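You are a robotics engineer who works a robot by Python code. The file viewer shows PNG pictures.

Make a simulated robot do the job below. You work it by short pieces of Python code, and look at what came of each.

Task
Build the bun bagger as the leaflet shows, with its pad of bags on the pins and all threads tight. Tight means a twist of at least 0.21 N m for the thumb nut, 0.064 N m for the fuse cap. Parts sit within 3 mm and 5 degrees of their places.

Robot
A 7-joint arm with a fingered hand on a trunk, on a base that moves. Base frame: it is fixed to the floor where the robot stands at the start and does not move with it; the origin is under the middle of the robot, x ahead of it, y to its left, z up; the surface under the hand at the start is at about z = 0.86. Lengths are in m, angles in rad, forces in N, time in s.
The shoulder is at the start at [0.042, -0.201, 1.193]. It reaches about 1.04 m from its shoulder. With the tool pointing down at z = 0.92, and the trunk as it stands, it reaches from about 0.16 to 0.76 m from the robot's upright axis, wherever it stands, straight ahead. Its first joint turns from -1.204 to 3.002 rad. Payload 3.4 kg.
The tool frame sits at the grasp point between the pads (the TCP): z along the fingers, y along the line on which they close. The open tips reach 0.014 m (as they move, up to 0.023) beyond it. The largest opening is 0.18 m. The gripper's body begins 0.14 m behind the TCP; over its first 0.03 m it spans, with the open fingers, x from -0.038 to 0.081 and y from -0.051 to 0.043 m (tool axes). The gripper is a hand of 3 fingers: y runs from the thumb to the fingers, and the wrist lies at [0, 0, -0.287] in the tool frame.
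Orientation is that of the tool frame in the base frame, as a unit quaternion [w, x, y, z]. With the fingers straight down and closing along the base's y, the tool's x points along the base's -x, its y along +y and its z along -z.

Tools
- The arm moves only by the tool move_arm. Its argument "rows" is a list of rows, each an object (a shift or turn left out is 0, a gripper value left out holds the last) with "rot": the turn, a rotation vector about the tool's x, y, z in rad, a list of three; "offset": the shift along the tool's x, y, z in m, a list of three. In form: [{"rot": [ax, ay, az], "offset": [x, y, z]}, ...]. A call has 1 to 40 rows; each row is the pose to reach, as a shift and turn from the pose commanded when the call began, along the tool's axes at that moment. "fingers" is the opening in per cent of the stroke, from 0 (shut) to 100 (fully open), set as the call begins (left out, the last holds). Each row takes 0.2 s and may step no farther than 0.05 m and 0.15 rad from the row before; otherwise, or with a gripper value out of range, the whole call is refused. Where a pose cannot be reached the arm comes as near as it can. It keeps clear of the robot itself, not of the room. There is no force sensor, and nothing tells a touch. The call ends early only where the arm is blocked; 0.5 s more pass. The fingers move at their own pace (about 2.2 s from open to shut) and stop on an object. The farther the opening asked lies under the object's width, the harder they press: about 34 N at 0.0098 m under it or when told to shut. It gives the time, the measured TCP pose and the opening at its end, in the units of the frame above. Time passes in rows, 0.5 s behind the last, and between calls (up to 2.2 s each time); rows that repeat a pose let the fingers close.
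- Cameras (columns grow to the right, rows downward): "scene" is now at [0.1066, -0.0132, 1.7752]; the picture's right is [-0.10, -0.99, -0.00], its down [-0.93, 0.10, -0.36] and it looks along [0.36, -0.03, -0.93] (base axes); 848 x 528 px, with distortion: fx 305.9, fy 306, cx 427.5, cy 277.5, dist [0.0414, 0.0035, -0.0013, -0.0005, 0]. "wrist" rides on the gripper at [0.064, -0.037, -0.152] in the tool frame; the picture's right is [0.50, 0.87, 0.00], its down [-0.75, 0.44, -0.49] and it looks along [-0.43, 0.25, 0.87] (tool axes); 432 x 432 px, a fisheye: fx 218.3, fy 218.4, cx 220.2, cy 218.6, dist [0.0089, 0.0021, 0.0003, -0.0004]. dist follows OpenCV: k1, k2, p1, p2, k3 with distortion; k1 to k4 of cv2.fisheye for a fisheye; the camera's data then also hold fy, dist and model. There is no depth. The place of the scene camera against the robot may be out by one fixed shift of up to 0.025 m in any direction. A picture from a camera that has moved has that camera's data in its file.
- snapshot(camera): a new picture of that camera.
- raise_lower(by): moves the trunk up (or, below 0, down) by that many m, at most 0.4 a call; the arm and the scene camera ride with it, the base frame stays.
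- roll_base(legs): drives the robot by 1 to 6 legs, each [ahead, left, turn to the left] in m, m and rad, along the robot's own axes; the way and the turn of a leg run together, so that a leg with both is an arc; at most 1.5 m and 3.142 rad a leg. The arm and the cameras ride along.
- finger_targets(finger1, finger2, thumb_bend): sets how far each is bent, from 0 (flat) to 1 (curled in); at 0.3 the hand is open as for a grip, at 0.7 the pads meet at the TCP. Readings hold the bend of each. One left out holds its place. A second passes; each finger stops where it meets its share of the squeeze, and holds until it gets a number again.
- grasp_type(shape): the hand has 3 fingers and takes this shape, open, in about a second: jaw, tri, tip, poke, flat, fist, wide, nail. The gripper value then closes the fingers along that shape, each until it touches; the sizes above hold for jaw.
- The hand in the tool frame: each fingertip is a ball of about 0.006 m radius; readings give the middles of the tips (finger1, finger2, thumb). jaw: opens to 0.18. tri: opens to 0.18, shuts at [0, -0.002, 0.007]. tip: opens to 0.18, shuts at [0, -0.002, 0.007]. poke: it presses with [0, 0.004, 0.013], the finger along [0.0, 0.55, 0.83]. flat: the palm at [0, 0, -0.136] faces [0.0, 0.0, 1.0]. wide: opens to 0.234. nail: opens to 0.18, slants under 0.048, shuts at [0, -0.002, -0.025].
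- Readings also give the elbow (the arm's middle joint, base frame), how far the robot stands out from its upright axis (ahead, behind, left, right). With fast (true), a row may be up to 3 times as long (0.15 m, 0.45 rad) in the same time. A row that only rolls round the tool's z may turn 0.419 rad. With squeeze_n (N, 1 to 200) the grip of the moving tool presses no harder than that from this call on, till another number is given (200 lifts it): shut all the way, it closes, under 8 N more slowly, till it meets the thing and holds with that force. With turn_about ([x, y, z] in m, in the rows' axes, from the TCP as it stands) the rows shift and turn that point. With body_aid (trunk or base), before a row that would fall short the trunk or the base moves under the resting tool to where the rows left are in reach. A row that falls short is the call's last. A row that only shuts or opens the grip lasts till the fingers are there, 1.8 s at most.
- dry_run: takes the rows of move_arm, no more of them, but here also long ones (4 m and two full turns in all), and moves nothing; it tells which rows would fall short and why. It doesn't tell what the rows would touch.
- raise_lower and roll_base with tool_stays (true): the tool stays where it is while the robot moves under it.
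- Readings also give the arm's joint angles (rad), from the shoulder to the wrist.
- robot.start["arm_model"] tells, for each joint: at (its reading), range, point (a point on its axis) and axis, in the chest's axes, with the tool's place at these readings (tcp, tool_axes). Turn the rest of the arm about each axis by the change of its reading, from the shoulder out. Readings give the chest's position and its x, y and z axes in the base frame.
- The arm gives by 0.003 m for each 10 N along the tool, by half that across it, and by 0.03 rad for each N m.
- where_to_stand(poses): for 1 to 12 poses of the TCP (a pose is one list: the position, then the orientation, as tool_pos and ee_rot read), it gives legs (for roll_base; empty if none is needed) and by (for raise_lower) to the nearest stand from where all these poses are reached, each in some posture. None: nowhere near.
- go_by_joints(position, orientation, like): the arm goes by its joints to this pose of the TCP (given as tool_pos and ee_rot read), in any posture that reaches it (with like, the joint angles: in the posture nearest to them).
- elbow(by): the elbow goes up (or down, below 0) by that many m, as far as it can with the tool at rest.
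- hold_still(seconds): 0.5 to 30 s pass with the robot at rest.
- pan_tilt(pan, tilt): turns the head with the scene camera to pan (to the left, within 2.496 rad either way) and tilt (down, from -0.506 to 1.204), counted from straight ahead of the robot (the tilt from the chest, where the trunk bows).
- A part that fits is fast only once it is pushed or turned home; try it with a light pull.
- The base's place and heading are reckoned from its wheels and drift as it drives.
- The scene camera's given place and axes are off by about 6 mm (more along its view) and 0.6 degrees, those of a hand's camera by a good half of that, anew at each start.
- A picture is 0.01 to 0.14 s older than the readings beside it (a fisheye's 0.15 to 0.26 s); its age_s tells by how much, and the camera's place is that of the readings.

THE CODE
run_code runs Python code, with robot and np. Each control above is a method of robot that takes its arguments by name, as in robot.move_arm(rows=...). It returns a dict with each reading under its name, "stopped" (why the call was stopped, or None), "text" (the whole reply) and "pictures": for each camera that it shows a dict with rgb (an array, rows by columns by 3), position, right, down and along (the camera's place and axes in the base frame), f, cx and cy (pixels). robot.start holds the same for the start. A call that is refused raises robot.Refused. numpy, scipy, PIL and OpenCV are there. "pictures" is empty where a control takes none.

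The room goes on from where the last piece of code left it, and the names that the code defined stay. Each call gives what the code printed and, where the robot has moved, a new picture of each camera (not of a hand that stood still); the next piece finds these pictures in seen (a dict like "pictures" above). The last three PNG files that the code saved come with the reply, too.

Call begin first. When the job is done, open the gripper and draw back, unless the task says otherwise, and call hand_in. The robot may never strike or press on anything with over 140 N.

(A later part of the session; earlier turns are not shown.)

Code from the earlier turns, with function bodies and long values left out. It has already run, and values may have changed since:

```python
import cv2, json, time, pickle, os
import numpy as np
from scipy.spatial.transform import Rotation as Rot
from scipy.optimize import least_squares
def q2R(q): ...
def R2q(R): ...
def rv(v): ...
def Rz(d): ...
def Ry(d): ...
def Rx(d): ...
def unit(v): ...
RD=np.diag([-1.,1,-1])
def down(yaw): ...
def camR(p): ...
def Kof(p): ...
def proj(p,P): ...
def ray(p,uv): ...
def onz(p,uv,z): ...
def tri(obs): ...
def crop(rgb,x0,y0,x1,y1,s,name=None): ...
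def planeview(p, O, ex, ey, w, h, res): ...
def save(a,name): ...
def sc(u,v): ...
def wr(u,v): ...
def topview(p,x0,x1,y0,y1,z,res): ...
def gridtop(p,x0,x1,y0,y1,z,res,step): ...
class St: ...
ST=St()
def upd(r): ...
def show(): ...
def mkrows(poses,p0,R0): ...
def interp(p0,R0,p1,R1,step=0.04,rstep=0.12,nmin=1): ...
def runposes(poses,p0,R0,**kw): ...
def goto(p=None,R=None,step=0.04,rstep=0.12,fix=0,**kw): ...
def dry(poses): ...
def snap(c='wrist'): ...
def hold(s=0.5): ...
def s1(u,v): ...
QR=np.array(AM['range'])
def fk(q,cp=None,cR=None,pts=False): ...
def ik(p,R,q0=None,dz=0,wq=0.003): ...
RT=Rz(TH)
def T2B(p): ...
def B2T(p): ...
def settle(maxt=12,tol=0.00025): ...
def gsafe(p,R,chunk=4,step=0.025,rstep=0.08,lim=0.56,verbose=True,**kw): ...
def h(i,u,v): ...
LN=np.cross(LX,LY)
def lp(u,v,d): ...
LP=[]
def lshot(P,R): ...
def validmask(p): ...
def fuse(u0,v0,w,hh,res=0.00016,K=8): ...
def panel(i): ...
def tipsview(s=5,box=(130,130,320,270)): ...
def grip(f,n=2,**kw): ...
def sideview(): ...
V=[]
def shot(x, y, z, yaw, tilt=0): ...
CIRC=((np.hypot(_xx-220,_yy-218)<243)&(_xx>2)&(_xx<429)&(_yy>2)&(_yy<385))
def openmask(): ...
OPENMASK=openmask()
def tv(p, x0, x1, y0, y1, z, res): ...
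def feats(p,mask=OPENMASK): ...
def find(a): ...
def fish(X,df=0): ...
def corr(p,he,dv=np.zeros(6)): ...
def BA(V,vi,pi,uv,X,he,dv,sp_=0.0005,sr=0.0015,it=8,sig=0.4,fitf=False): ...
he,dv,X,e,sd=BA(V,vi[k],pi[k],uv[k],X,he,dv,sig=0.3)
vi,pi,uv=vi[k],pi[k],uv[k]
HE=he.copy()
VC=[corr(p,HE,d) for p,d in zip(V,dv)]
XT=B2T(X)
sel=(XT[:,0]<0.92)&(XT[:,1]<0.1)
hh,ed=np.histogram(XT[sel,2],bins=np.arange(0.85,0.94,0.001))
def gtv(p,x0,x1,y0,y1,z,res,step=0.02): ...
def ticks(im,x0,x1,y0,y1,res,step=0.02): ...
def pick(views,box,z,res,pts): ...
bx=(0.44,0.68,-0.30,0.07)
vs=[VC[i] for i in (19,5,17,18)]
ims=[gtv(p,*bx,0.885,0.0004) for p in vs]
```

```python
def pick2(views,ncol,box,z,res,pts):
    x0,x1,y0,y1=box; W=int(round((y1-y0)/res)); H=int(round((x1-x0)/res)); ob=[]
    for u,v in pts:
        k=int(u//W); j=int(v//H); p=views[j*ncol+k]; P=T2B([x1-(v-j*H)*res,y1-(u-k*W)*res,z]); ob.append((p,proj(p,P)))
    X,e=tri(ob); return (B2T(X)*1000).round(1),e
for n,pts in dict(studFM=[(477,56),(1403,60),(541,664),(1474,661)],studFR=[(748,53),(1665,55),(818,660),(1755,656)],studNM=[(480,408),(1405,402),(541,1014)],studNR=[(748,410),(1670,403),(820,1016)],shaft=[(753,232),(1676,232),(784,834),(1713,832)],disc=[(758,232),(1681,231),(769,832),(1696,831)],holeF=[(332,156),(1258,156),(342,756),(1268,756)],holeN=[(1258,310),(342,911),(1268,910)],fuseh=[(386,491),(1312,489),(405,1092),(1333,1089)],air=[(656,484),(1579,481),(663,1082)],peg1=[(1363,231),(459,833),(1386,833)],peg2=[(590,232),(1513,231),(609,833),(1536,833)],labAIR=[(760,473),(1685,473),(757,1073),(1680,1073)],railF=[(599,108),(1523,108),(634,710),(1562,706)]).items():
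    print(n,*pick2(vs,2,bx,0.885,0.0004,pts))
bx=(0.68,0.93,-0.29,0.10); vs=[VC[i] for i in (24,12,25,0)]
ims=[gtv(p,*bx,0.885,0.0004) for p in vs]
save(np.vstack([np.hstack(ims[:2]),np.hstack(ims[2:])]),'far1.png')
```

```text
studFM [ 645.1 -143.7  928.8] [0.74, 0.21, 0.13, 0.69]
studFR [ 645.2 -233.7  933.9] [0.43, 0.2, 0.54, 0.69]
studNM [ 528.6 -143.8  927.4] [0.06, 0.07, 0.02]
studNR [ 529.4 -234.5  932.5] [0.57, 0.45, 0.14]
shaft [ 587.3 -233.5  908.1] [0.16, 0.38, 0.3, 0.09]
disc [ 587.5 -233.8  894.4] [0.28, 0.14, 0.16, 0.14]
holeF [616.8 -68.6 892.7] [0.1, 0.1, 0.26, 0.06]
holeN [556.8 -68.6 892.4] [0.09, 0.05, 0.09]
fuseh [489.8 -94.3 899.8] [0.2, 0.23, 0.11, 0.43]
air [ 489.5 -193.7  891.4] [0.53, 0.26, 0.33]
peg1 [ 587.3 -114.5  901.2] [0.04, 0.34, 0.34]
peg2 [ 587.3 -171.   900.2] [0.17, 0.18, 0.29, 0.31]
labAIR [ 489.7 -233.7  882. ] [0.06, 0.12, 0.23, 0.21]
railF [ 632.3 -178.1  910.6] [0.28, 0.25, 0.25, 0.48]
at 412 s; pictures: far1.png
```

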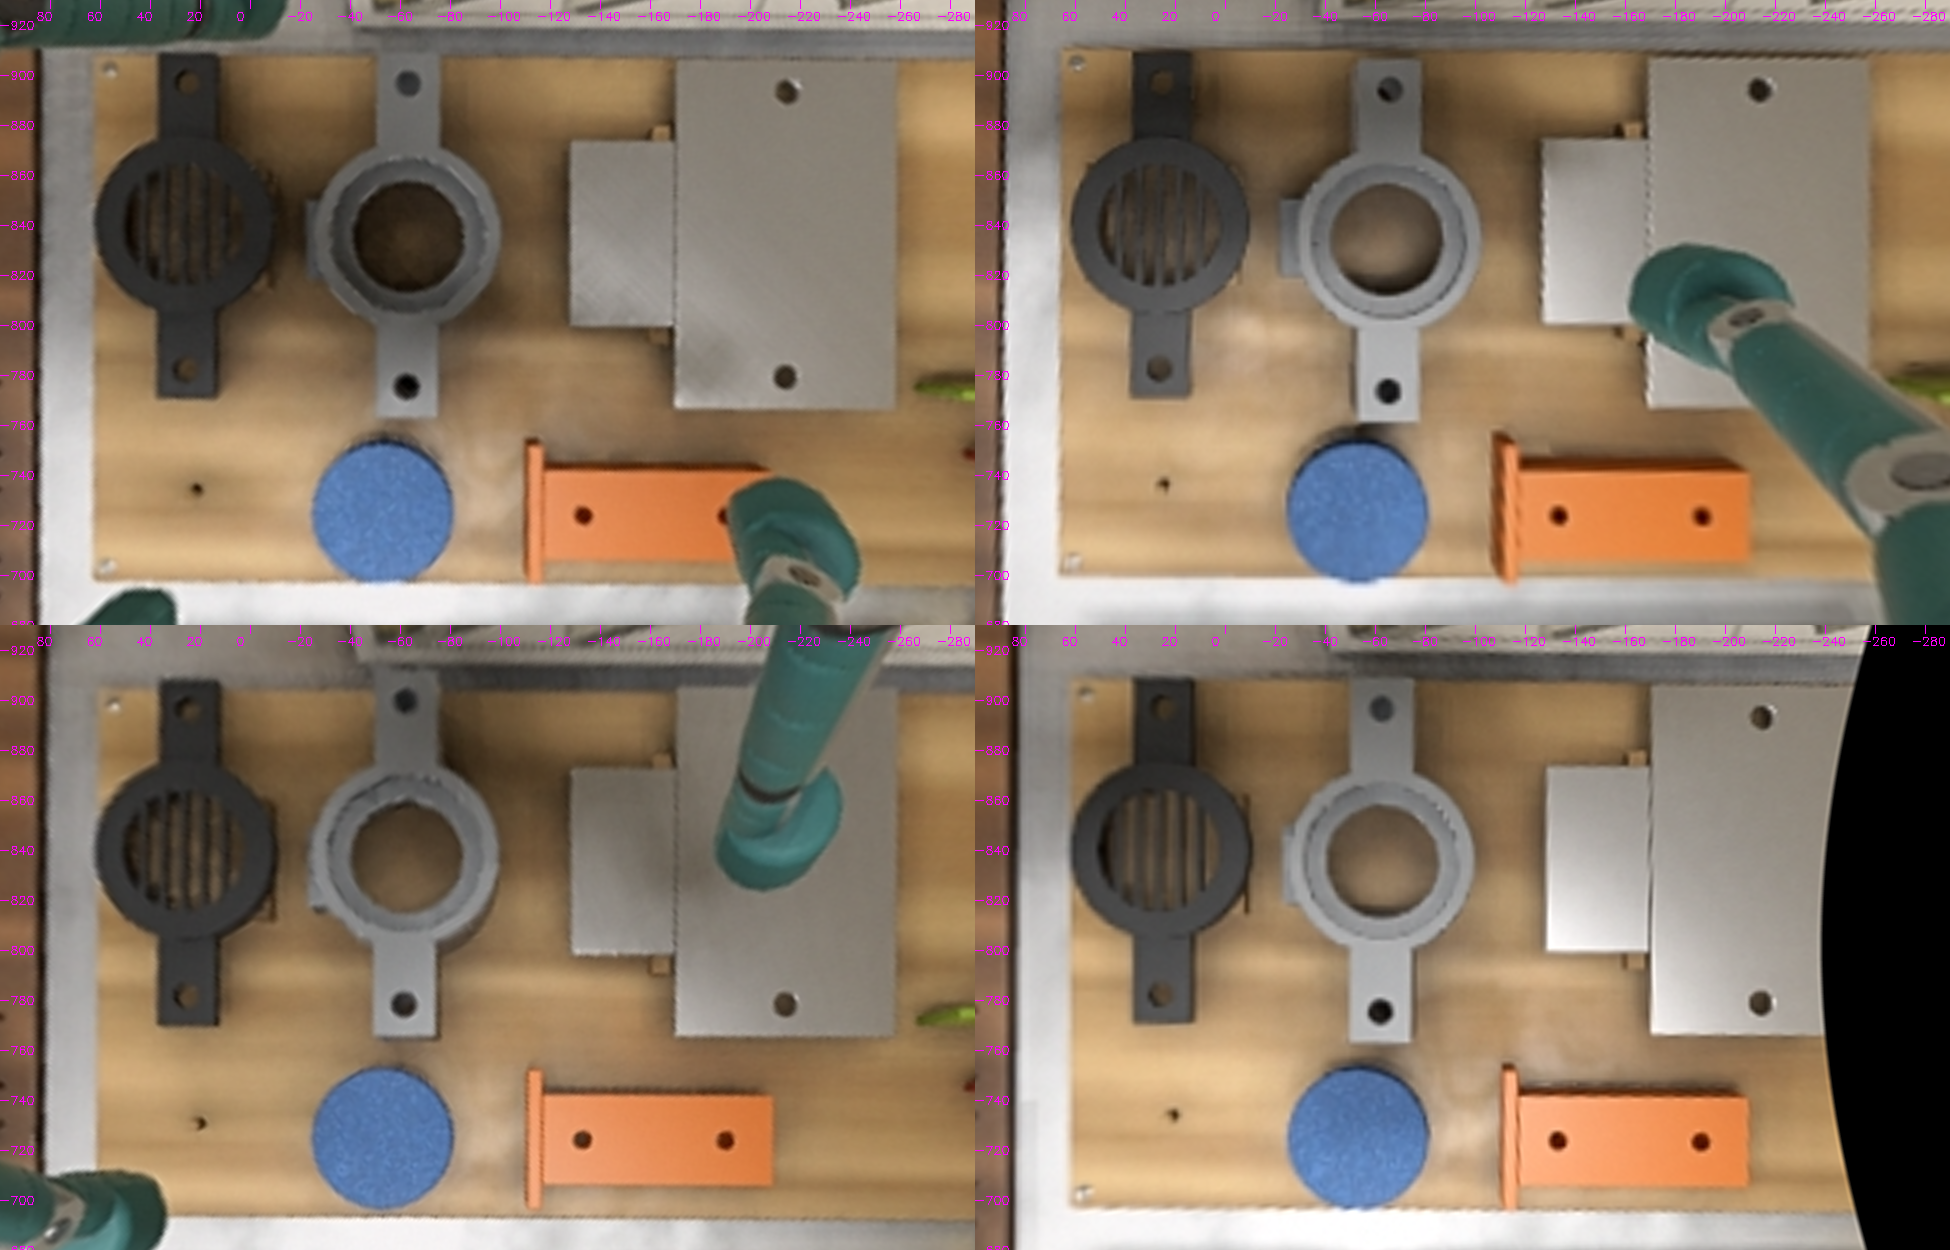

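```python
for n,pts in dict(grF=[(186,82),(1161,82),(188,708),(1163,707)],grN=[(184,369),(1159,369),(187,996),(1161,995)],hoF=[(408,84),(1390,89),(405,701),(1381,709)],hoN=[(406,386),(1388,391),(403,1005),(1380,1012)],filt=[(383,514),(1357,514),(383,1138),(1358,1138)],duct1=[(583,516),(1559,516),(583,1140),(1558,1141)],duct2=[(1702,517),(725,1141),(1701,1142)],trF=[(787,91),(1760,90),(1761,717)],trN=[(785,377),(785,1004),(1760,1003)],toF=[(570,142),(1543,139),(571,768),(1546,767)],toN=[(570,326),(1543,323),(572,954),(1546,951)],trc=[(675,408),(1649,408),(675,1036),(1651,1034)],scr=[(110,70),(1077,63),(113,705),(1087,695)],scr2=[(106,567),(1073,563),(1083,1194)],riser=[(662,133),(1634,131),(662,761),(1637,759)]).items():
    print(n,*pick2(vs,2,bx,0.885,0.0004,pts))
bx=(0.68,0.93,-0.57,-0.24); vs=[VC[i] for i in (22,2,15,21)]
ims=[gtv(p,*bx,0.885,0.0004) for p in vs]
save(np.vstack([np.hstack(ims[:2]),np.hstack(ims[2:])]),'far2.png')
```

```text
grF [897.6  25.7 883.5] [0.31, 0.17, 0.15, 0.21]
grN [782.   26.8 882.5] [0.44, 0.11, 0.3, 0.14]
hoF [892.3 -63.8 897.4] [0.13, 0.24, 0.11, 0.09]
hoN [776.5 -63.1 896.7] [0.21, 0.24, 0.3, 0.23]
filt [724.6 -53.1 885. ] [0.17, 0.25, 0.18, 0.16]
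duct1 [ 724.1 -133.   886.3] [0.08, 0.1, 0.03, 0.07]
duct2 [ 723.7 -189.7  886.5] [0.13, 0.22, 0.12]
trF [ 894.3 -215.8  882.3] [0.22, 0.06, 0.24]
trN [ 778.8 -215.1  882.5] [0.17, 0.04, 0.15]
toF [ 874.5 -128.8  880.9] [0.19, 0.18, 0.22, 0.23]
toN [ 799.6 -129.3  879.1] [0.17, 0.13, 0.16, 0.12]
trc [ 766.1 -171.1  882. ] [0.26, 0.11, 0.24, 0.12]
scr [907.9  63.9 868.6] [0.13, 0.15, 0.18, 0.14]
scr2 [697.3  65.  869.8] [0.24, 0.11, 0.19]
riser [ 878.  -166.1  880.2] [0.2, 0.09, 0.08, 0.23]
at 412 s; pictures: far2.png
```

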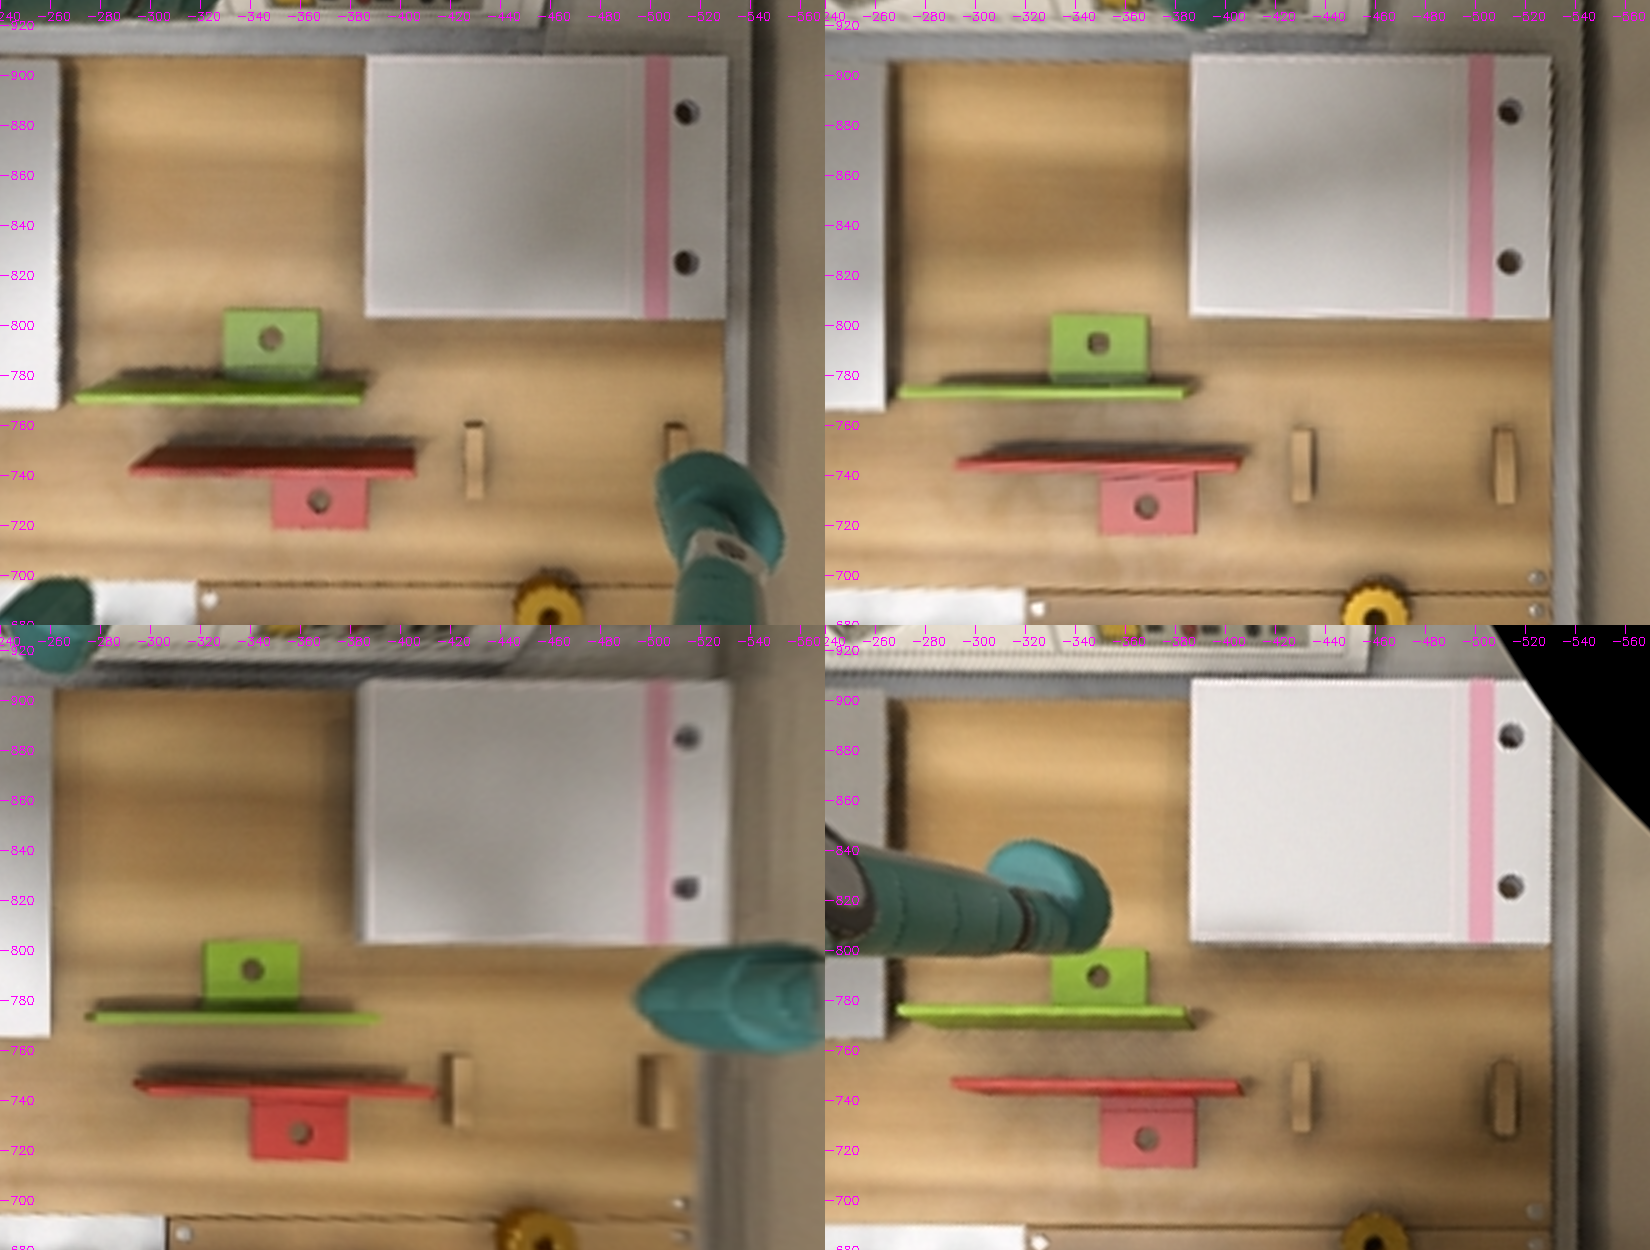

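```python
for n,pts in dict(padF=[(686,111),(1510,111),(687,737),(1511,736)],padN=[(685,262),(1509,262),(686,887),(1510,886)],padc=[(366,317),(1191,316),(1191,941)],gh=[(271,338),(1098,342),(252,970),(1098,976)],rh=[(319,501),(1146,506),(300,1132),(1146,1139)],gtl=[(76,399),(897,393),(93,1017),(897,1010)],gtr=[(362,399),(1185,393),(380,1018),(1186,1011)],rtl=[(130,471),(954,465),(145,1093),(952,1083)],rtr=[(416,472),(1241,466),(435,1094),(1241,1085)],rtab=[(368,529),(1196,535),(348,1161),(1196,1168)]).items():
    print(n,*pick2(vs,2,bx,0.885,0.0004,pts))
def lookat(p,Pt,w,h,res,marks=()):
    P=T2B(Pt); a=unit(P-p['position']); rgt=unit(np.cross(a,[0,0,1])); dn=np.cross(a,rgt)
    im=planeview(p,P-rgt*w/2-dn*h/2,rgt,dn,w,h,res).copy()
    for m in marks:
        d=T2B(m)-p['position']; Q=p['position']+d*((P-p['position'])@a)/(d@a)-P
        cv2.circle(im,(int((Q@rgt+w/2)/res),int((Q@dn+h/2)/res)),2,(255,0,255),-1)
    return im
def visible(p,Pt):
    uv=proj(p,T2B(Pt)); u,v=np.round(uv).astype(int)
    return 0<=u<432 and 0<=v<432 and p['mask'][v,u]
def obliq(Pt,n=4,rad=0.02,views=None,minang=25):
    out=[]
    for i,p in enumerate(views or VC):
        if all(visible(p,np.array(Pt)+d) for d in ([0,0,0],[rad,0,0],[-rad,0,0],[0,rad,0],[0,-rad,0])):
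            d=T2B(Pt)-p['position']; r=np.linalg.norm(d); ang=np.degrees(np.arccos(-d[2]/r))
            if ang>=minang: out.append((np.sin(np.radians(ang))/r**1.5,i))
    return [i for s,i in sorted(out)[::-1][:n]]
rows=[]
for Pt,w in [([0.99,0.02,0.87],0.1),([0.835,-0.063,0.885],0.16),([0.725,-0.05,0.878],0.1),([0.724,-0.16,0.878],0.13)]:
    ids=obliq(Pt,4); print(ids); rows.append(np.hstack([lookat(VC[i],Pt,w,w*0.7,w/450) for i in (ids*4)[:4]]))
save(np.vstack(rows),'obl1.png')
```

```text
padF [ 885.2 -514.1  885.7] [0.18, 0.21, 0.16, 0.11]
padN [ 825.1 -513.6  885.8] [0.09, 0.16, 0.05, 0.12]
padc [ 803.4 -386.5  885.8] [0.09, 0.12, 0.05]
gh [ 793.2 -345.8  873.2] [0.07, 0.32, 0.36, 0.13]
rh [ 725.1 -365.8  873.2] [0.07, 0.14, 0.09, 0.12]
gtl [ 773.1 -275.4  895.9] [0.43, 0.28, 0.22, 0.1]
gtr [ 773.  -385.8  895.3] [0.25, 0.18, 0.05, 0.3]
rtl [ 744.9 -295.8  894.3] [0.15, 0.33, 0.74, 0.49]
rtr [ 744.5 -406.9  895. ] [0.46, 0.47, 0.53, 0.29]
rtab [ 712.9 -386.4  872.1] [0.12, 0.1, 0.16, 0.03]
[14, 1, 22, 6]
[13, 17, 23, 6]
[13, 19, 23, 17]
[13, 20, 19, 22]
at 412 s; pictures: obl1.png
```

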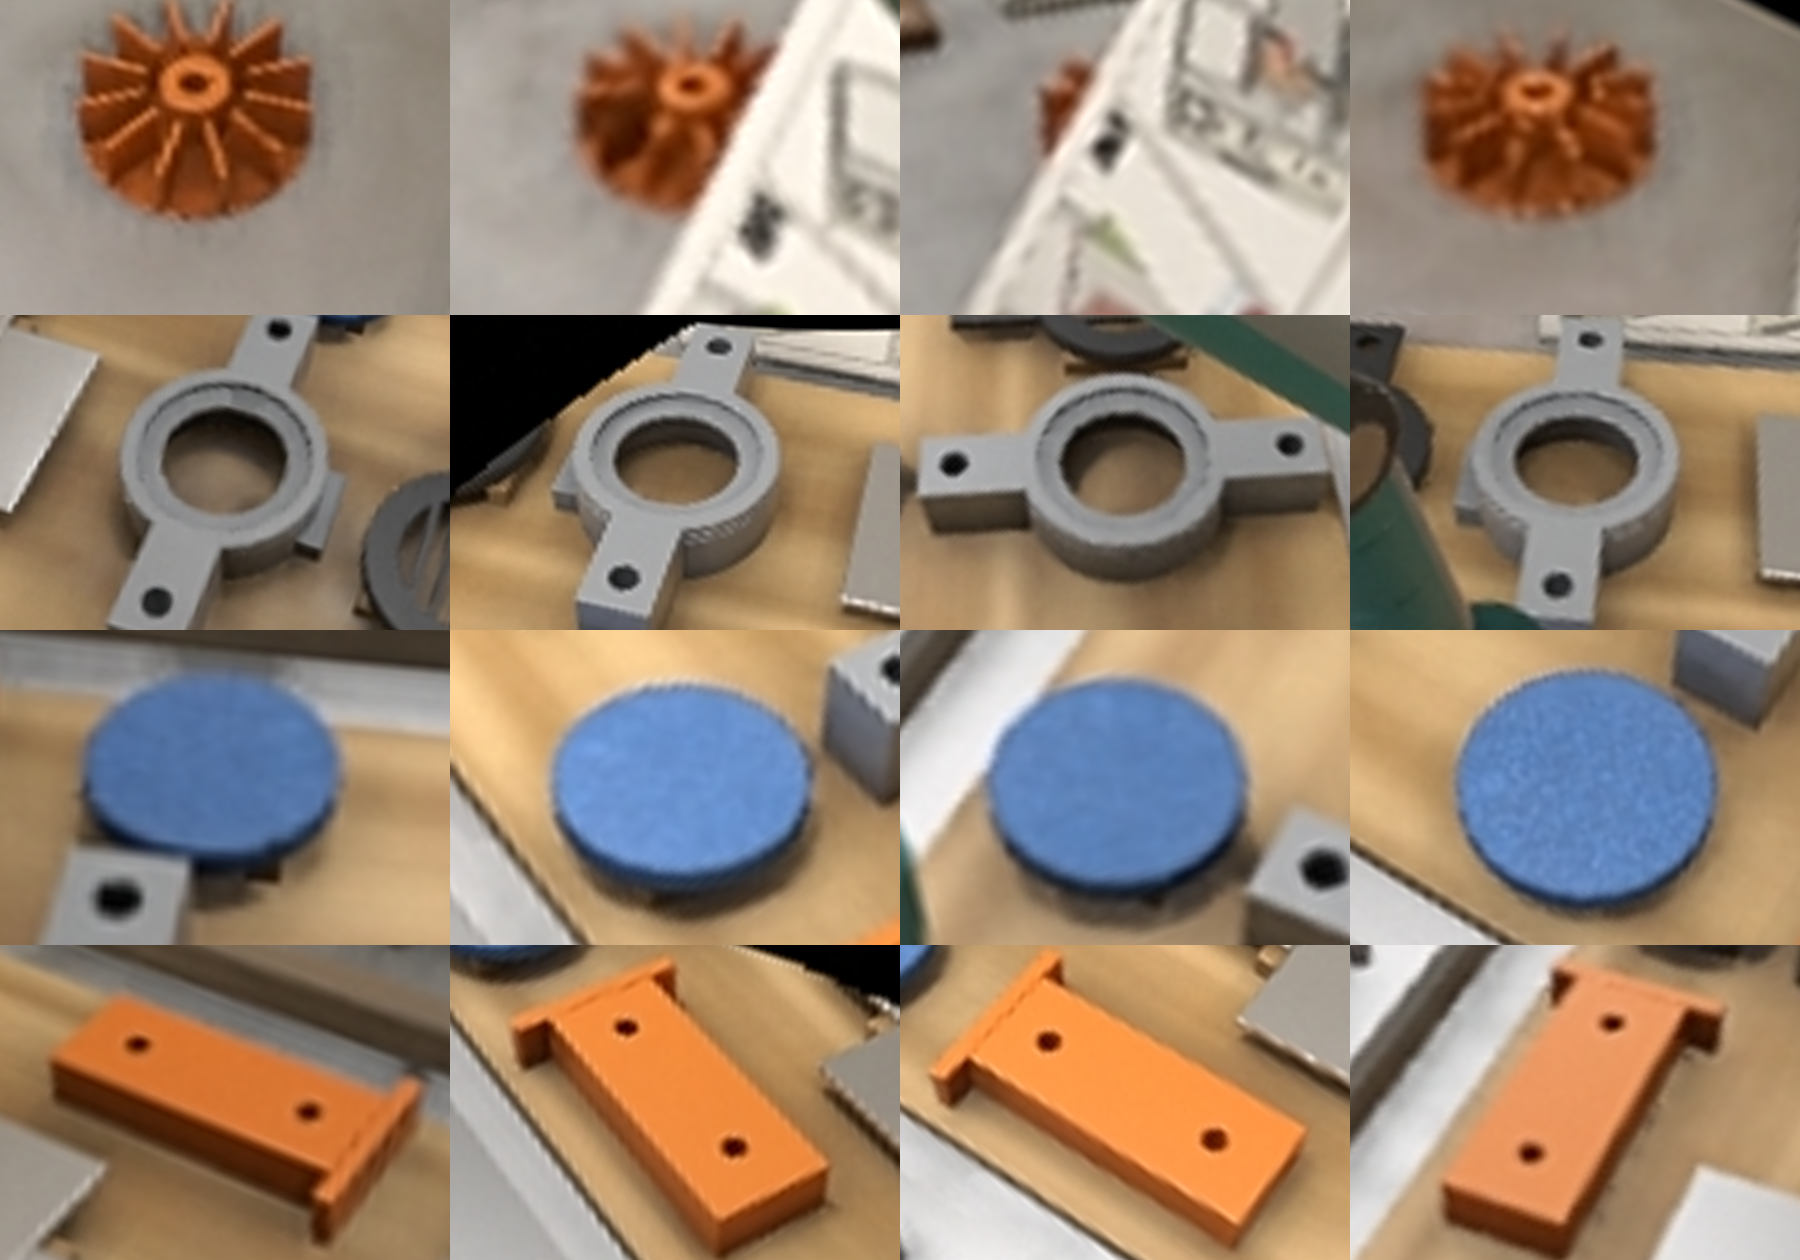

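```python
def lookpick(items,Pt,w,h,res):
    ob=[]
    for p,(u,v) in items:
        P=T2B(Pt); a=unit(P-p['position']); rgt=unit(np.cross(a,[0,0,1])); dn=np.cross(a,rgt)
        ob.append((p,proj(p,P+rgt*(u*res-w/2)+dn*(v*res-h/2))))
    X,e=tri(ob); return (B2T(X)*1000).round(1),e
print(lookpick([(VC[14],(192,80)),(VC[1],(690-450,84)),(VC[6],(1541-1350,91))],[0.99,0.02,0.87],0.1,0.07,0.1/450))
def P7(pt,yaw): return list(map(float,T2B(pt)))+R2q(RT@Rz(yaw)@RD)
r=robot.where_to_stand(poses=[P7([0.99,0.028,0.88],150)]); print(r['text'])
r=robot.where_to_stand(poses=[P7([0.99,0.028,0.88],150),P7([0.855,-0.46,0.89],150),P7([0.49,-0.094,0.93],150),P7([0.49,0.01,0.91],150),P7([0.457,-0.349,0.89],150)]); print(r['text'])
J=fk(ST.q,pts=True)[2]; print(B2T(J),np.linalg.norm(J[3]-J[1]),np.linalg.norm(J[5]-J[3]))
im=np.zeros((730,1000,3),np.uint8)
for p in [VC[i] for i in (1,5,4,0,6,2)]:
    t=tv(p,0.42,1.15,-0.58,0.42,0.868,0.001); pm=dict(p); pm['rgb']=(OPENMASK*255).astype(np.uint8); m=tv(pm,0.42,1.15,-0.58,0.42,0.868,0.001)>250
    e=(im.sum(2)==0)&m; im[e]=t[e]
cnt=np.bincount(pi,minlength=len(XT))
for P,c in zip(XT,cnt):
    if c>=3: cv2.circle(im,(int((0.42-P[1])*1000),int((1.15-P[0])*1000)),2,(255,0,255) if c<6 else (0,255,0),-1)
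save(im,'pts.png')
```

```text
(array([1001.8,   31.5,  878.3]), [0.42, 0.15, 0.24])
legs: [[0.15, -0.075, 0.0]]
by: -0.3
legs: [[0.0, -0.15, 0.0], [0.0, 0.0, 0.262]]
by: -0.3
[[ 0.2094  0.0014  1.3695]
 [ 0.2089 -0.0735  1.3695]
 [ 0.2947 -0.1405  1.3311]
 [ 0.5162 -0.2742  1.2496]
 [ 0.6289 -0.2395  1.2542]
 [ 0.7976 -0.0578  1.2904]
 [ 0.7975 -0.058   1.2353]] 0.3861207820833837 0.35730633077059687
at 412 s; pictures: scene, wrist, pts.png
```

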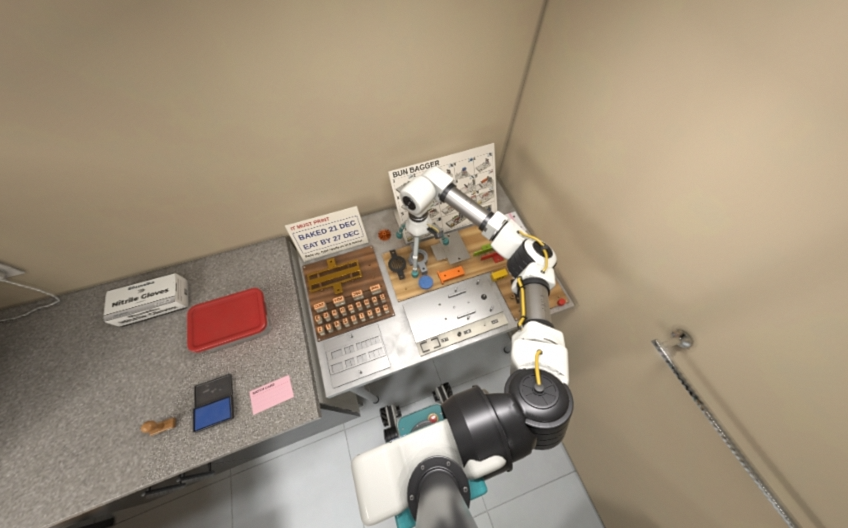

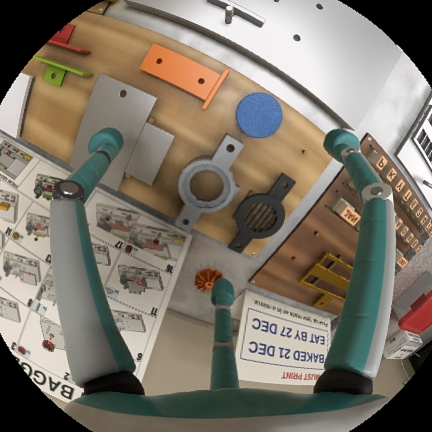

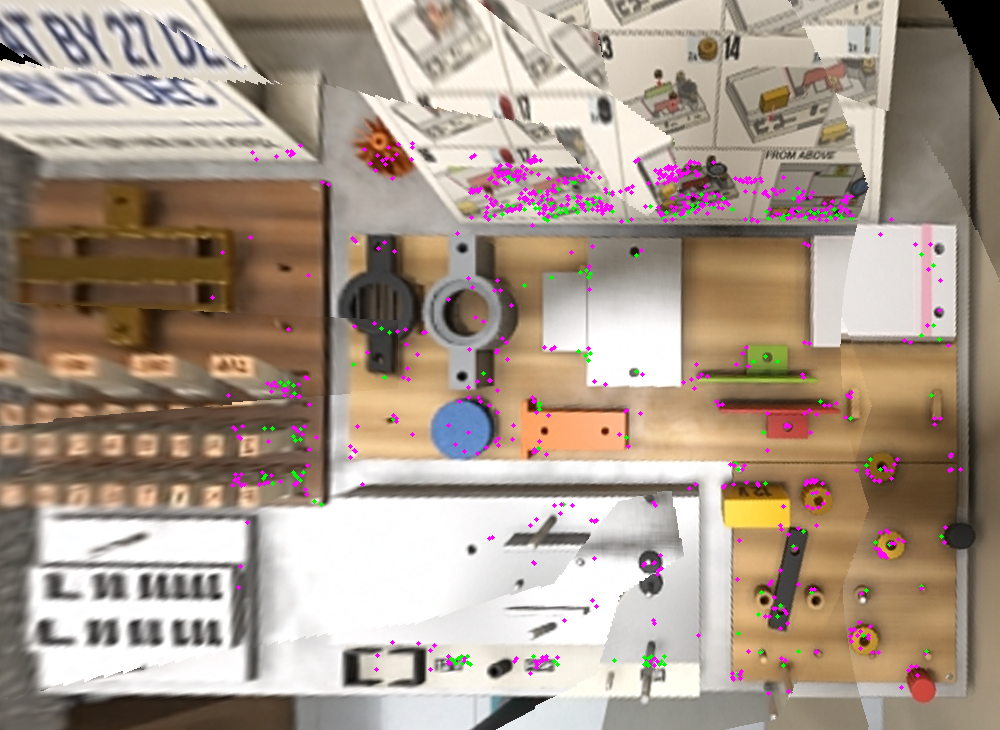

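```python
def toT(p,Rm,Om):
    q=dict(p); q['position']=Rm@p['position']+Om
    for k in ('right','down','along'): q[k]=Rm@p[k]
    if 'tp' in p: q['tp']=Rm@p['tp']+Om; q['tR']=Rm@p['tR']
    return q
BR_=RT.T.copy(); BO_=np.zeros(3)
VC=[toT(p,BR_,BO_) for p in VC]
LPC=[toT(corr(p,HE),BR_,BO_) for p in LP]
LNT=B2T(LN)
RT=np.eye(3)
src = r'''
def T2B(p): return np.array(p,float)
def B2T(p): return np.array(p,float)
def upd(r):
    ST.r=r; ST.p=BR_@np.array(r['tool_pos'],float)+BO_; ST.R=BR_@q2R(r['ee_rot']); ST.q=np.array(r['joint angles'],float)
    ST.el=BR_@np.array(r['elbow'])+BO_; ST.cp=BR_@np.array(r['chest position'])+BO_; ST.cR=BR_@np.array(r['chest axes']).T
    ST.tips=np.array(r['fingertips']); ST.w=r['width']
    if r.get('stopped'): print('STOPPED:',r['stopped'])
    return r
def yawof(R): M=R@RD.T; return np.degrees(np.arctan2(M[1,0]-M[0,1],M[0,0]+M[1,1]))
def show():
    r=ST.r; print('p',(ST.p*1000).round(1),'yaw %.1f'%yawof(ST.R),'z',ST.R[:,2].round(3),'w',r['width'],'q',ST.q.round(2),'elb',ST.el.round(3),'trunk',r['trunk travel left (down, up)'],'t',r['clock'])
_fk0=globals().get('_fk0',fk)
def fk(q,cp=None,cR=None,pts=False): return _fk0(q,ST.cp if cp is None else cp,ST.cR if cR is None else cR,pts)
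def ik(p,R,q0=None,dz=0,wq=0.003):
    q0=ST.q if q0 is None else q0; cp=ST.cp+[0,0,dz]
    q0=np.clip(q0,QR[:,0]+.011,QR[:,1]-.011)
    def f(q):
        a,b=fk(q,cp); return np.r_[a-p,0.3*Rot.from_matrix(b.T@R).as_rotvec(),wq*(q-q0)]
    s=least_squares(f,q0,bounds=(QR[:,0]+.01,QR[:,1]-.01)); return s.x,np.linalg.norm(s.fun[:6])
# camera in the tool frame: nominal (listed) and calibrated
_w=robot.start['pictures']['wrist']
CAMN_P=np.array([0.064,-0.037,-0.152])
def snap(c='wrist'):
    r=robot.snapshot(camera=c); p=toT(dict(r['pictures'][c]),BR_,BO_)
    if c=='wrist':
        Rn=camR(p); p['tR']=Rn@CAMN_R.T; p['tp']=p['position']-p['tR']@CAMN_P
        p=corr(p,HE); p['tips']=ST.tips.copy(); p['w']=ST.w; p['mask']=handmask(p)
    return p
def handmask(p):
    f=np.zeros((432,432),np.uint8); cam=dict(p)
    a=np.asarray(p['rgb']).astype(int); teal=(a[...,1]-a[...,0]>22)&(a[...,2]-a[...,0]>14)&(a[...,1]>a[...,2]-6)
    for t,(bx_,k0,k1) in zip(p['tips'],[((112,385),(130,205),(66,190)),((225,385),(228,312),(226,343)),((342,385),(317,206),(375,190))]):
        s=np.clip(np.hypot(t[0],t[1])/0.096,0,1.5); s=s**0.8; k=np.array(k0)*(1-s)+np.array(k1)*s
        u=proj(p,p['tp']+p['tR']@t)
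        cv2.line(f,bx_,tuple(k.astype(int).tolist()),1,60 if bx_[0]!=225 else 34); cv2.line(f,tuple(k.astype(int).tolist()),tuple(u.astype(int).tolist()),1,34)
    f|=cv2.dilate(teal.astype(np.uint8),np.ones((5,5),np.uint8))
    return CIRC&(f==0)
def _patchpts(P,n,half,res):
    e1=unit(np.cross([0,1.,0],n)); e2=np.cross(n,e1); g=np.arange(-half,half+1)*res
    return P+g[:,None,None]*e1+g[None,:,None]*e2,e1,e2
def _gray(p):
    if 'g' not in p: p['g']=np.asarray(p['rgb']).astype(np.float32).mean(2); p['m8']=p['mask'].astype(np.uint8)
    return p['g']
def _warp(p,G):
    m=proj(p,G).astype(np.float32); g=_gray(p)
    return cv2.remap(g,m[...,0],m[...,1],cv2.INTER_CUBIC),cv2.remap(p['m8'],m[...,0],m[...,1],cv2.INTER_NEAREST)
def matchpt(ref,p,P,n,half=14,srch=8,res=0.0005):
    G,e1,e2=_patchpts(P,n,half+srch,res)
    b,mb=_warp(p,G)
    if mb[srch-2:-srch+2,srch-2:-srch+2].min()==0: return None
    a,ma=_warp(ref,G[srch:-srch,srch:-srch])
    if ma.min()==0 or a.std()<3: return None
    c=cv2.matchTemplate(cv2.GaussianBlur(b,(0,0),1.0),cv2.GaussianBlur(a,(0,0),1.0),cv2.TM_CCOEFF_NORMED)
    i,j=np.unravel_index(c.argmax(),c.shape)
    if not(0<i<2*srch and 0<j<2*srch): return None
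    H=np.array([[c[i+1,j]-2*c[i,j]+c[i-1,j],(c[i+1,j+1]-c[i+1,j-1]-c[i-1,j+1]+c[i-1,j-1])/4],[0,c[i,j+1]-2*c[i,j]+c[i,j-1]]]); H[1,0]=H[0,1]
    ev=np.linalg.eigvalsh(-H)
    if ev[0]<0.008: return None
    d=-np.linalg.solve(H,[(c[i+1,j]-c[i-1,j])/2,(c[i,j+1]-c[i,j-1])/2])
    if np.abs(d).max()>1: return None
    return P+(i-srch+d[0])*res*e1+(j-srch+d[1])*res*e2,c[i,j]
def loc(p,srch=8,sp_=0.003,sr=0.0015,verbose=False,excl=None,iters=1):
    q=p
    for it_ in range(iters):
        Xs=[];U=[];Wt=[]
        for L in LM:
            P=L['P']; d=P-q['position']; r=np.linalg.norm(d)
            if r>0.42 or abs(d@L['n'])/r<0.45: continue
            if excl is not None and excl(P): continue
            u,v=np.round(proj(q,P)).astype(int)
            if not(0<=u<432 and 0<=v<432 and p['mask'][v,u]): continue
            sc_=[np.linalg.norm(unit(P-REFS[k]['position'])-d/r)+0.8*abs(np.log(np.linalg.norm(P-REFS[k]['position'])/r)) for k in L['refs']]
            o=[]
            for k in np.argsort(sc_)[:2]:
                m=matchpt(REFS[L['refs'][k]],q,P,L['n'],srch=srch if it_==0 else 5)
                if m is not None and m[1]>0.8: o.append(m[0])
            if o: Xs.append(P); U.append(proj(q,np.mean(o,0))); Wt.append(0.5 if L['n'][2]<0.9 else 1.)
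        if len(Xs)<3:
            print('loc: only',len(Xs),'landmarks'); q=dict(p); q['nl']=len(Xs); q['dp']=np.zeros(3); q['dr']=np.zeros(3); return q
        Xs=np.array(Xs); U=np.array(U); Wt=np.array(Wt); x=np.zeros(6); w=np.ones(len(Xs))
        for k in range(6):
            def f(x): return np.r_[((proj(corr(p,np.zeros(6),x),Xs)-U)*(w*Wt)[:,None]/0.3).ravel(),x[:3]/sr,x[3:]/sp_]
            s=least_squares(f,x,x_scale=1e-3); x=s.x; e=np.linalg.norm(proj(corr(p,np.zeros(6),x),Xs)-U,axis=1); w=1/(1+(e/max(0.5,2*np.median(e) if k<3 else 0))**2)
        q=corr(p,np.zeros(6),x); Rr=rv(x[:3]); q['tp']=q['position']+Rr@(p['tp']-p['position']); q['tR']=Rr@p['tR']
    q['nl']=int((e<0.7).sum()); q['dp']=q['tp']-p['tp']; q['dr']=x[:3]; q['lm']=(Xs,U,e)
    if verbose: print('loc n=%d/%d med %.2f dp'%(q['nl'],len(e),np.median(e)),(q['dp']*1000).round(2),'dr',(x[:3]*1000).round(1),'tcp',(q['tp']*1000).round(2))
    return q
'''
# nominal camera axes and place in the tool frame, averaged from the readings
Rs=[p['tR'].T@camR(p) for p in V]; CAMN_R=Rot.from_matrix(Rs).mean().as_matrix(); cp_=np.array([p['tR'].T@(p['position']-p['tp']) for p in V]); print(CAMN_R,cp_.mean(0),cp_.std(0))
open('/workdir/lib6.py','w').write(src); exec(src); CAMN_P=cp_.mean(0)
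REFS=list(VC)
MOV=[(0.76,0.925,-0.02,0.07),(0.755,0.915,-0.11,-0.02),(0.69,0.76,-0.09,-0.018),(0.69,0.76,-0.215,-0.105),(0.76,0.915,-0.27,-0.12),(0.705,0.815,-0.415,-0.268),(0.795,0.915,-0.54,-0.38),(0.63,0.68,-0.415,-0.29),(0.66,0.70,-0.48,-0.44),(0.585,0.625,-0.49,-0.45),(0.495,0.535,-0.465,-0.423),(0.515,0.635,-0.395,-0.34),(0.545,0.57,-0.455,-0.43),(0.445,0.495,-0.372,-0.338),(0.455,0.49,-0.515,-0.48),(0.595,0.635,-0.56,-0.518),(0.97,1.035,0.0,0.062)]
def onmov(P): return any(a<P[0]<b and c<P[1]<d for a,b,c,d in MOV)
def addlm(P,n=(0,0,1.),refs=None):
    P=np.array(P,float); n=np.array(n,float)
    if refs is None: refs=[k for k,p in enumerate(REFS) if np.linalg.norm(P-p['position'])<0.36 and all(visible(p,P+d) for d in ([0,0,0],[.01,.01,0],[-.01,.01,0],[.01,-.01,0],[-.01,-.01,0]))]
    if refs: LM.append(dict(P=P,n=n,refs=refs))
LM=[]
for P in [(0.6168,-0.0686,0.8926),(0.5568,-0.0686,0.8925),(0.5875,-0.2338,0.8944),(0.4897,-0.2337,0.882),(0.6808,-0.3194,0.8693),(0.4738,-0.53,0.8685),(0.9079,0.0639,0.8688),(0.6973,0.065,0.8692),(0.5581,-0.3917,0.8781)]: addlm(P)
for k in np.argsort(-cnt):
    P=XT[k]
    if cnt[k]<3 or onmov(P): continue
    leaf=P[0]>0.92 and -0.46<P[1]<-0.04 and P[2]>0.868
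    if len(LM) and min(np.linalg.norm(L['P']-P) for L in LM)<(0.016 if leaf else 0.008): continue
    if not leaf and P[2]>0.897 and P[1]<0.08: continue
    addlm(P,-LNT if leaf else (0,0,1.))
print(len(LM))
hold(0.5); t0=time.time(); w=snap(); w=loc(w,verbose=True); print(time.time()-t0); show()
```

```text
[[ 0.4999 -0.7538 -0.4265]
 [ 0.8661  0.4355  0.2454]
 [ 0.0008 -0.4921  0.8705]] [ 0.0637 -0.0373 -0.1515] [0.0013 0.0012 0.0009]
180
loc n=35/37 med 0.12 dp [-0.08 -0.39  1.04] dr [ 0.2 -0.1  0.8] tcp [799.25 -59.83 999.92]
1.699510097503662
p [ 800.4  -62.6 1001. ] yaw -0.0 z [-0.004 -0.002 -1.   ] w 0.1778 q [ 1.16  0.61 -1.05  1.29 -1.98  1.73  2.12] elb [ 0.514 -0.271  1.25 ] trunk [-0.475, 0.068] t 412.7
at 413 s; pictures: scene, wrist
```

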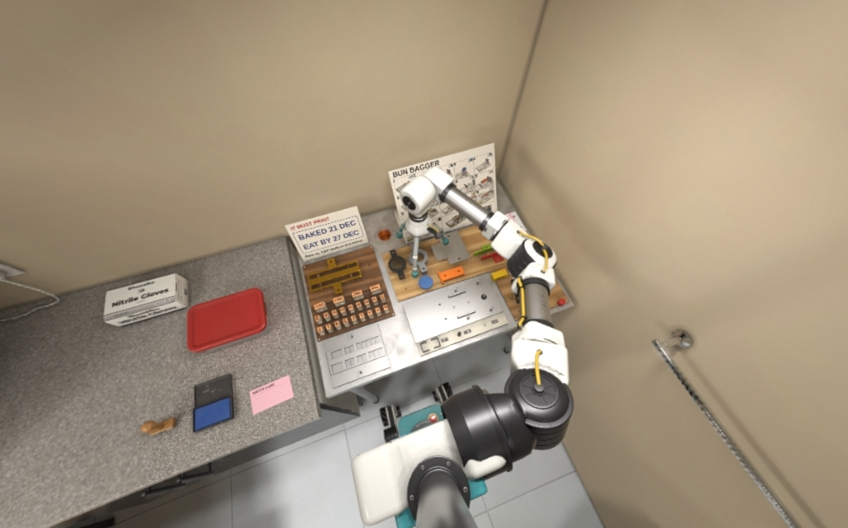

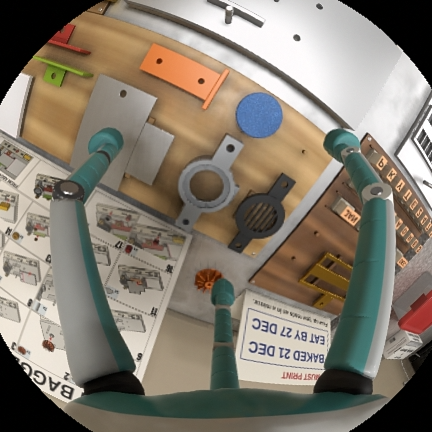

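```python
src = r'''
class Halt(Exception): pass
def setcmd(p,R): ST.cp_=np.array(p,float).copy(); ST.cR_=np.array(R).copy()
RAIL=np.array([0.24,-0.495,1.19])
def elbowok():
    e=ST.el; d=np.linalg.norm([max(0,e[0]-RAIL[0]),e[1]-RAIL[1],e[2]-RAIL[2]])
    return e[1]>-0.468 and d>0.125
def run(poses,chunk=40,guard=True,**kw):
    while poses:
        ch=poses[:chunk]; poses=poses[chunk:]
        r=upd(robot.move_arm(rows=mkrows(ch,ST.cp_,ST.cR_),**kw))
        if r['stopped']:
            setcmd(ST.p,ST.R); raise Halt(r['stopped'])
        setcmd(*ch[-1])
        if guard and not elbowok(): show(); raise Halt('elbow guard')
    return r
def ease(p0,R0,p1,R1,step,rstep):
    w=Rot.from_matrix(R0.T@R1).as_rotvec(); n=max(1,int(np.ceil(max(np.linalg.norm(p1-p0)/step,np.linalg.norm(w)/rstep)-1e-9)))
    return [(p0+(p1-p0)*k/n,R0@rv(w*k/n)) for k in range(1,n+1)]
def mv(p=None,R=None,step=0.02,rstep=0.1,chunk=40,**kw):
    p=ST.cp_.copy() if p is None else np.array(p,float); R=ST.cR_.copy() if R is None else (down(R) if np.isscalar(R) else R)
    return run(ease(ST.cp_,ST.cR_,p,R,step,rstep),chunk,**kw)
def rel(dx=0,dy=0,dz=0,dyaw=0,step=0.004,rstep=0.1,**kw):
    return mv(ST.cp_+np.array([dx,dy,dz])/1000,Rz(dyaw)@ST.cR_,step,rstep,**kw)
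def elbowup(zmin=1.33):
    if ST.el[2]<zmin-0.015: upd(robot.elbow(by=float(min(0.15,zmin-ST.el[2]))))
def travel(p,yaw,step=0.025,rstep=0.1,up=True):
    # yaw in degrees, unwrapped (ST.yaw holds the present one)
    p=np.array(p,float); p0=ST.cp_.copy(); y0=yawof(ST.cR_); y0+=360*round((ST.yaw-y0)/360)
    Rres=down(y0).T@ST.cR_; wres=Rot.from_matrix(Rres).as_rotvec()
    n=max(1,int(np.ceil(max(np.linalg.norm(p-p0)/step,(np.radians(abs(yaw-y0))+np.linalg.norm(wres))/rstep))))
    P=[(p0+(p-p0)*k/n,down(y0+(yaw-y0)*k/n)@rv(wres*(1-k/n))) for k in range(1,n+1)]
    while P:
        run(P[:6]); P=P[6:]
        if up and ST.el[1]<-0.36 and ST.el[2]<1.31: elbowup()
    ST.yaw=yaw
def look(sync=True,wait=1.0,verbose=True,**kw):
    if wait: hold(wait)
    w=loc(snap(),**kw); ST.v=w
    if verbose: print('vis',(w['tp']*1000).round(2),'yaw %.2f'%yawof(w['tR']),'tilt',(w['tR'][:2,2]*1000).round(1),'n',w['nl'],'| vis-cmd',((w['tp']-ST.cp_)*1000).round(2),'vis-cam',(w['dp']*1000).round(1),'w',ST.w)
    if sync and w['nl']>=3: setcmd(w['tp'],w['tR'])
    return w
def opening(w,n=2,**kw): return grip(max(0,min(100,w/0.18*100)),n,**kw)
'''
open('/workdir/lib7.py','w').write(src); exec(src)
setcmd(w['tp'],w['tR']); ST.yaw=0
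elbowup(); opening(0.05)
travel([0.587,-0.234,0.98],150); settle(); look(); show()
for a in [dict(dz=-10),dict(dx=1),dict(dy=0.5),dict(dx=-0.5,dy=-0.5),dict(dz=-5),dict(dz=10)]:
    rel(**a); print(a); look(sync=False,wait=0.5)
for a in [60,60,-120,-60,-60]:
    rel(dyaw=a,rstep=0.2); look(sync=False,wait=0.5)
show()
```

```text
vis [ 585.63 -235.19  981.29] yaw 149.96 tilt [-0.4 -0.2] n 18 | vis-cmd [-1.37 -1.19  1.29] vis-cam [ 1.1 -1.2  0.3] w 0.0494
p [ 584.6 -236.1  981.5] yaw 150.0 z [-0.003 -0.001 -1.   ] w 0.0494 q [ 1.47  1.38 -1.69  1.94 -1.68  1.37 -0.48] elb [ 0.31  -0.448  1.346] trunk [-0.467, 0.076] t 428.5
{'dz': -10}
vis [ 586.02 -234.58  970.32] yaw 149.96 tilt [-1.  -0.9] n 16 | vis-cmd [ 0.39  0.6  -0.98] vis-cam [ 0.5 -0.5  0.5] w 0.0494
{'dx': 1}
vis [ 587.98 -234.91  970.45] yaw 149.98 tilt [ 0.7 -2.5] n 14 | vis-cmd [ 1.35  0.27 -0.84] vis-cam [ 0.4  0.9 -0.4] w 0.0494
{'dy': 0.5}
vis [ 587.55 -234.65  969.93] yaw 149.96 tilt [-0.8 -1. ] n 16 | vis-cmd [ 0.91  0.04 -1.36] vis-cam [ 0.7 -0.5  0.9] w 0.0494
{'dx': -0.5, 'dy': -0.5}
vis [ 586.7  -235.25  970.49] yaw 149.96 tilt [ 0.2 -0.5] n 13 | vis-cmd [ 0.57 -0.06 -0.8 ] vis-cam [-0.4 -0.7  0.2] w 0.0494
{'dz': -5}
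vis [ 587.34 -234.96  965.06] yaw 149.98 tilt [ 1.  -1.7] n 15 | vis-cmd [ 1.2   0.22 -1.23] vis-cam [ 0.7  0.2 -1.1] w 0.0494
{'dz': 10}
vis [ 587.55 -234.51  975.59] yaw 149.95 tilt [-0.  -1.2] n 15 | vis-cmd [ 1.42  0.68 -0.7 ] vis-cam [ 0.1  0.3 -0.9] w 0.0494
vis [ 587.61 -233.68  976.59] yaw -150.02 tilt [-1.9  0.9] n 14 | vis-cmd [1.48 1.51 0.3 ] vis-cam [-0.4 -0.1 -0.5] w 0.0494
vis [ 586.96 -233.27  975.22] yaw -89.94 tilt [-2.  -0.9] n 14 | vis-cmd [ 0.82  1.92 -1.07] vis-cam [ 0.9 -0.1 -0.5] w 0.0494
vis [ 587.87 -234.41  974.55] yaw 150.17 tilt [-0.2  1.6] n 13 | vis-cmd [ 1.73  0.78 -1.74] vis-cam [ 1.2  0.6 -0.5] w 0.0494
vis [ 586.52 -234.73  975.29] yaw 90.01 tilt [0.4 1.5] n 8 | vis-cmd [ 0.39  0.46 -1.  ] vis-cam [ 0.7 -0.8  0.7] w 0.0494
vis [ 586.07 -233.54  975.43] yaw 29.88 tilt [-0.9 -0.8] n 13 | vis-cmd [-0.06  1.65 -0.87] vis-cam [ 0.7 -0.7 -0.8] w 0.0494
p [ 586.6 -234.9  975.6] yaw 30.0 z [-0.002 -0.002 -1.   ] w 0.0494 q [ 1.33  1.37 -1.56  1.93 -1.7   1.38  1.62] elb [ 0.308 -0.443  1.339] trunk [-0.472, 0.071] t 448.9
at 449 s; pictures: scene, wrist
```

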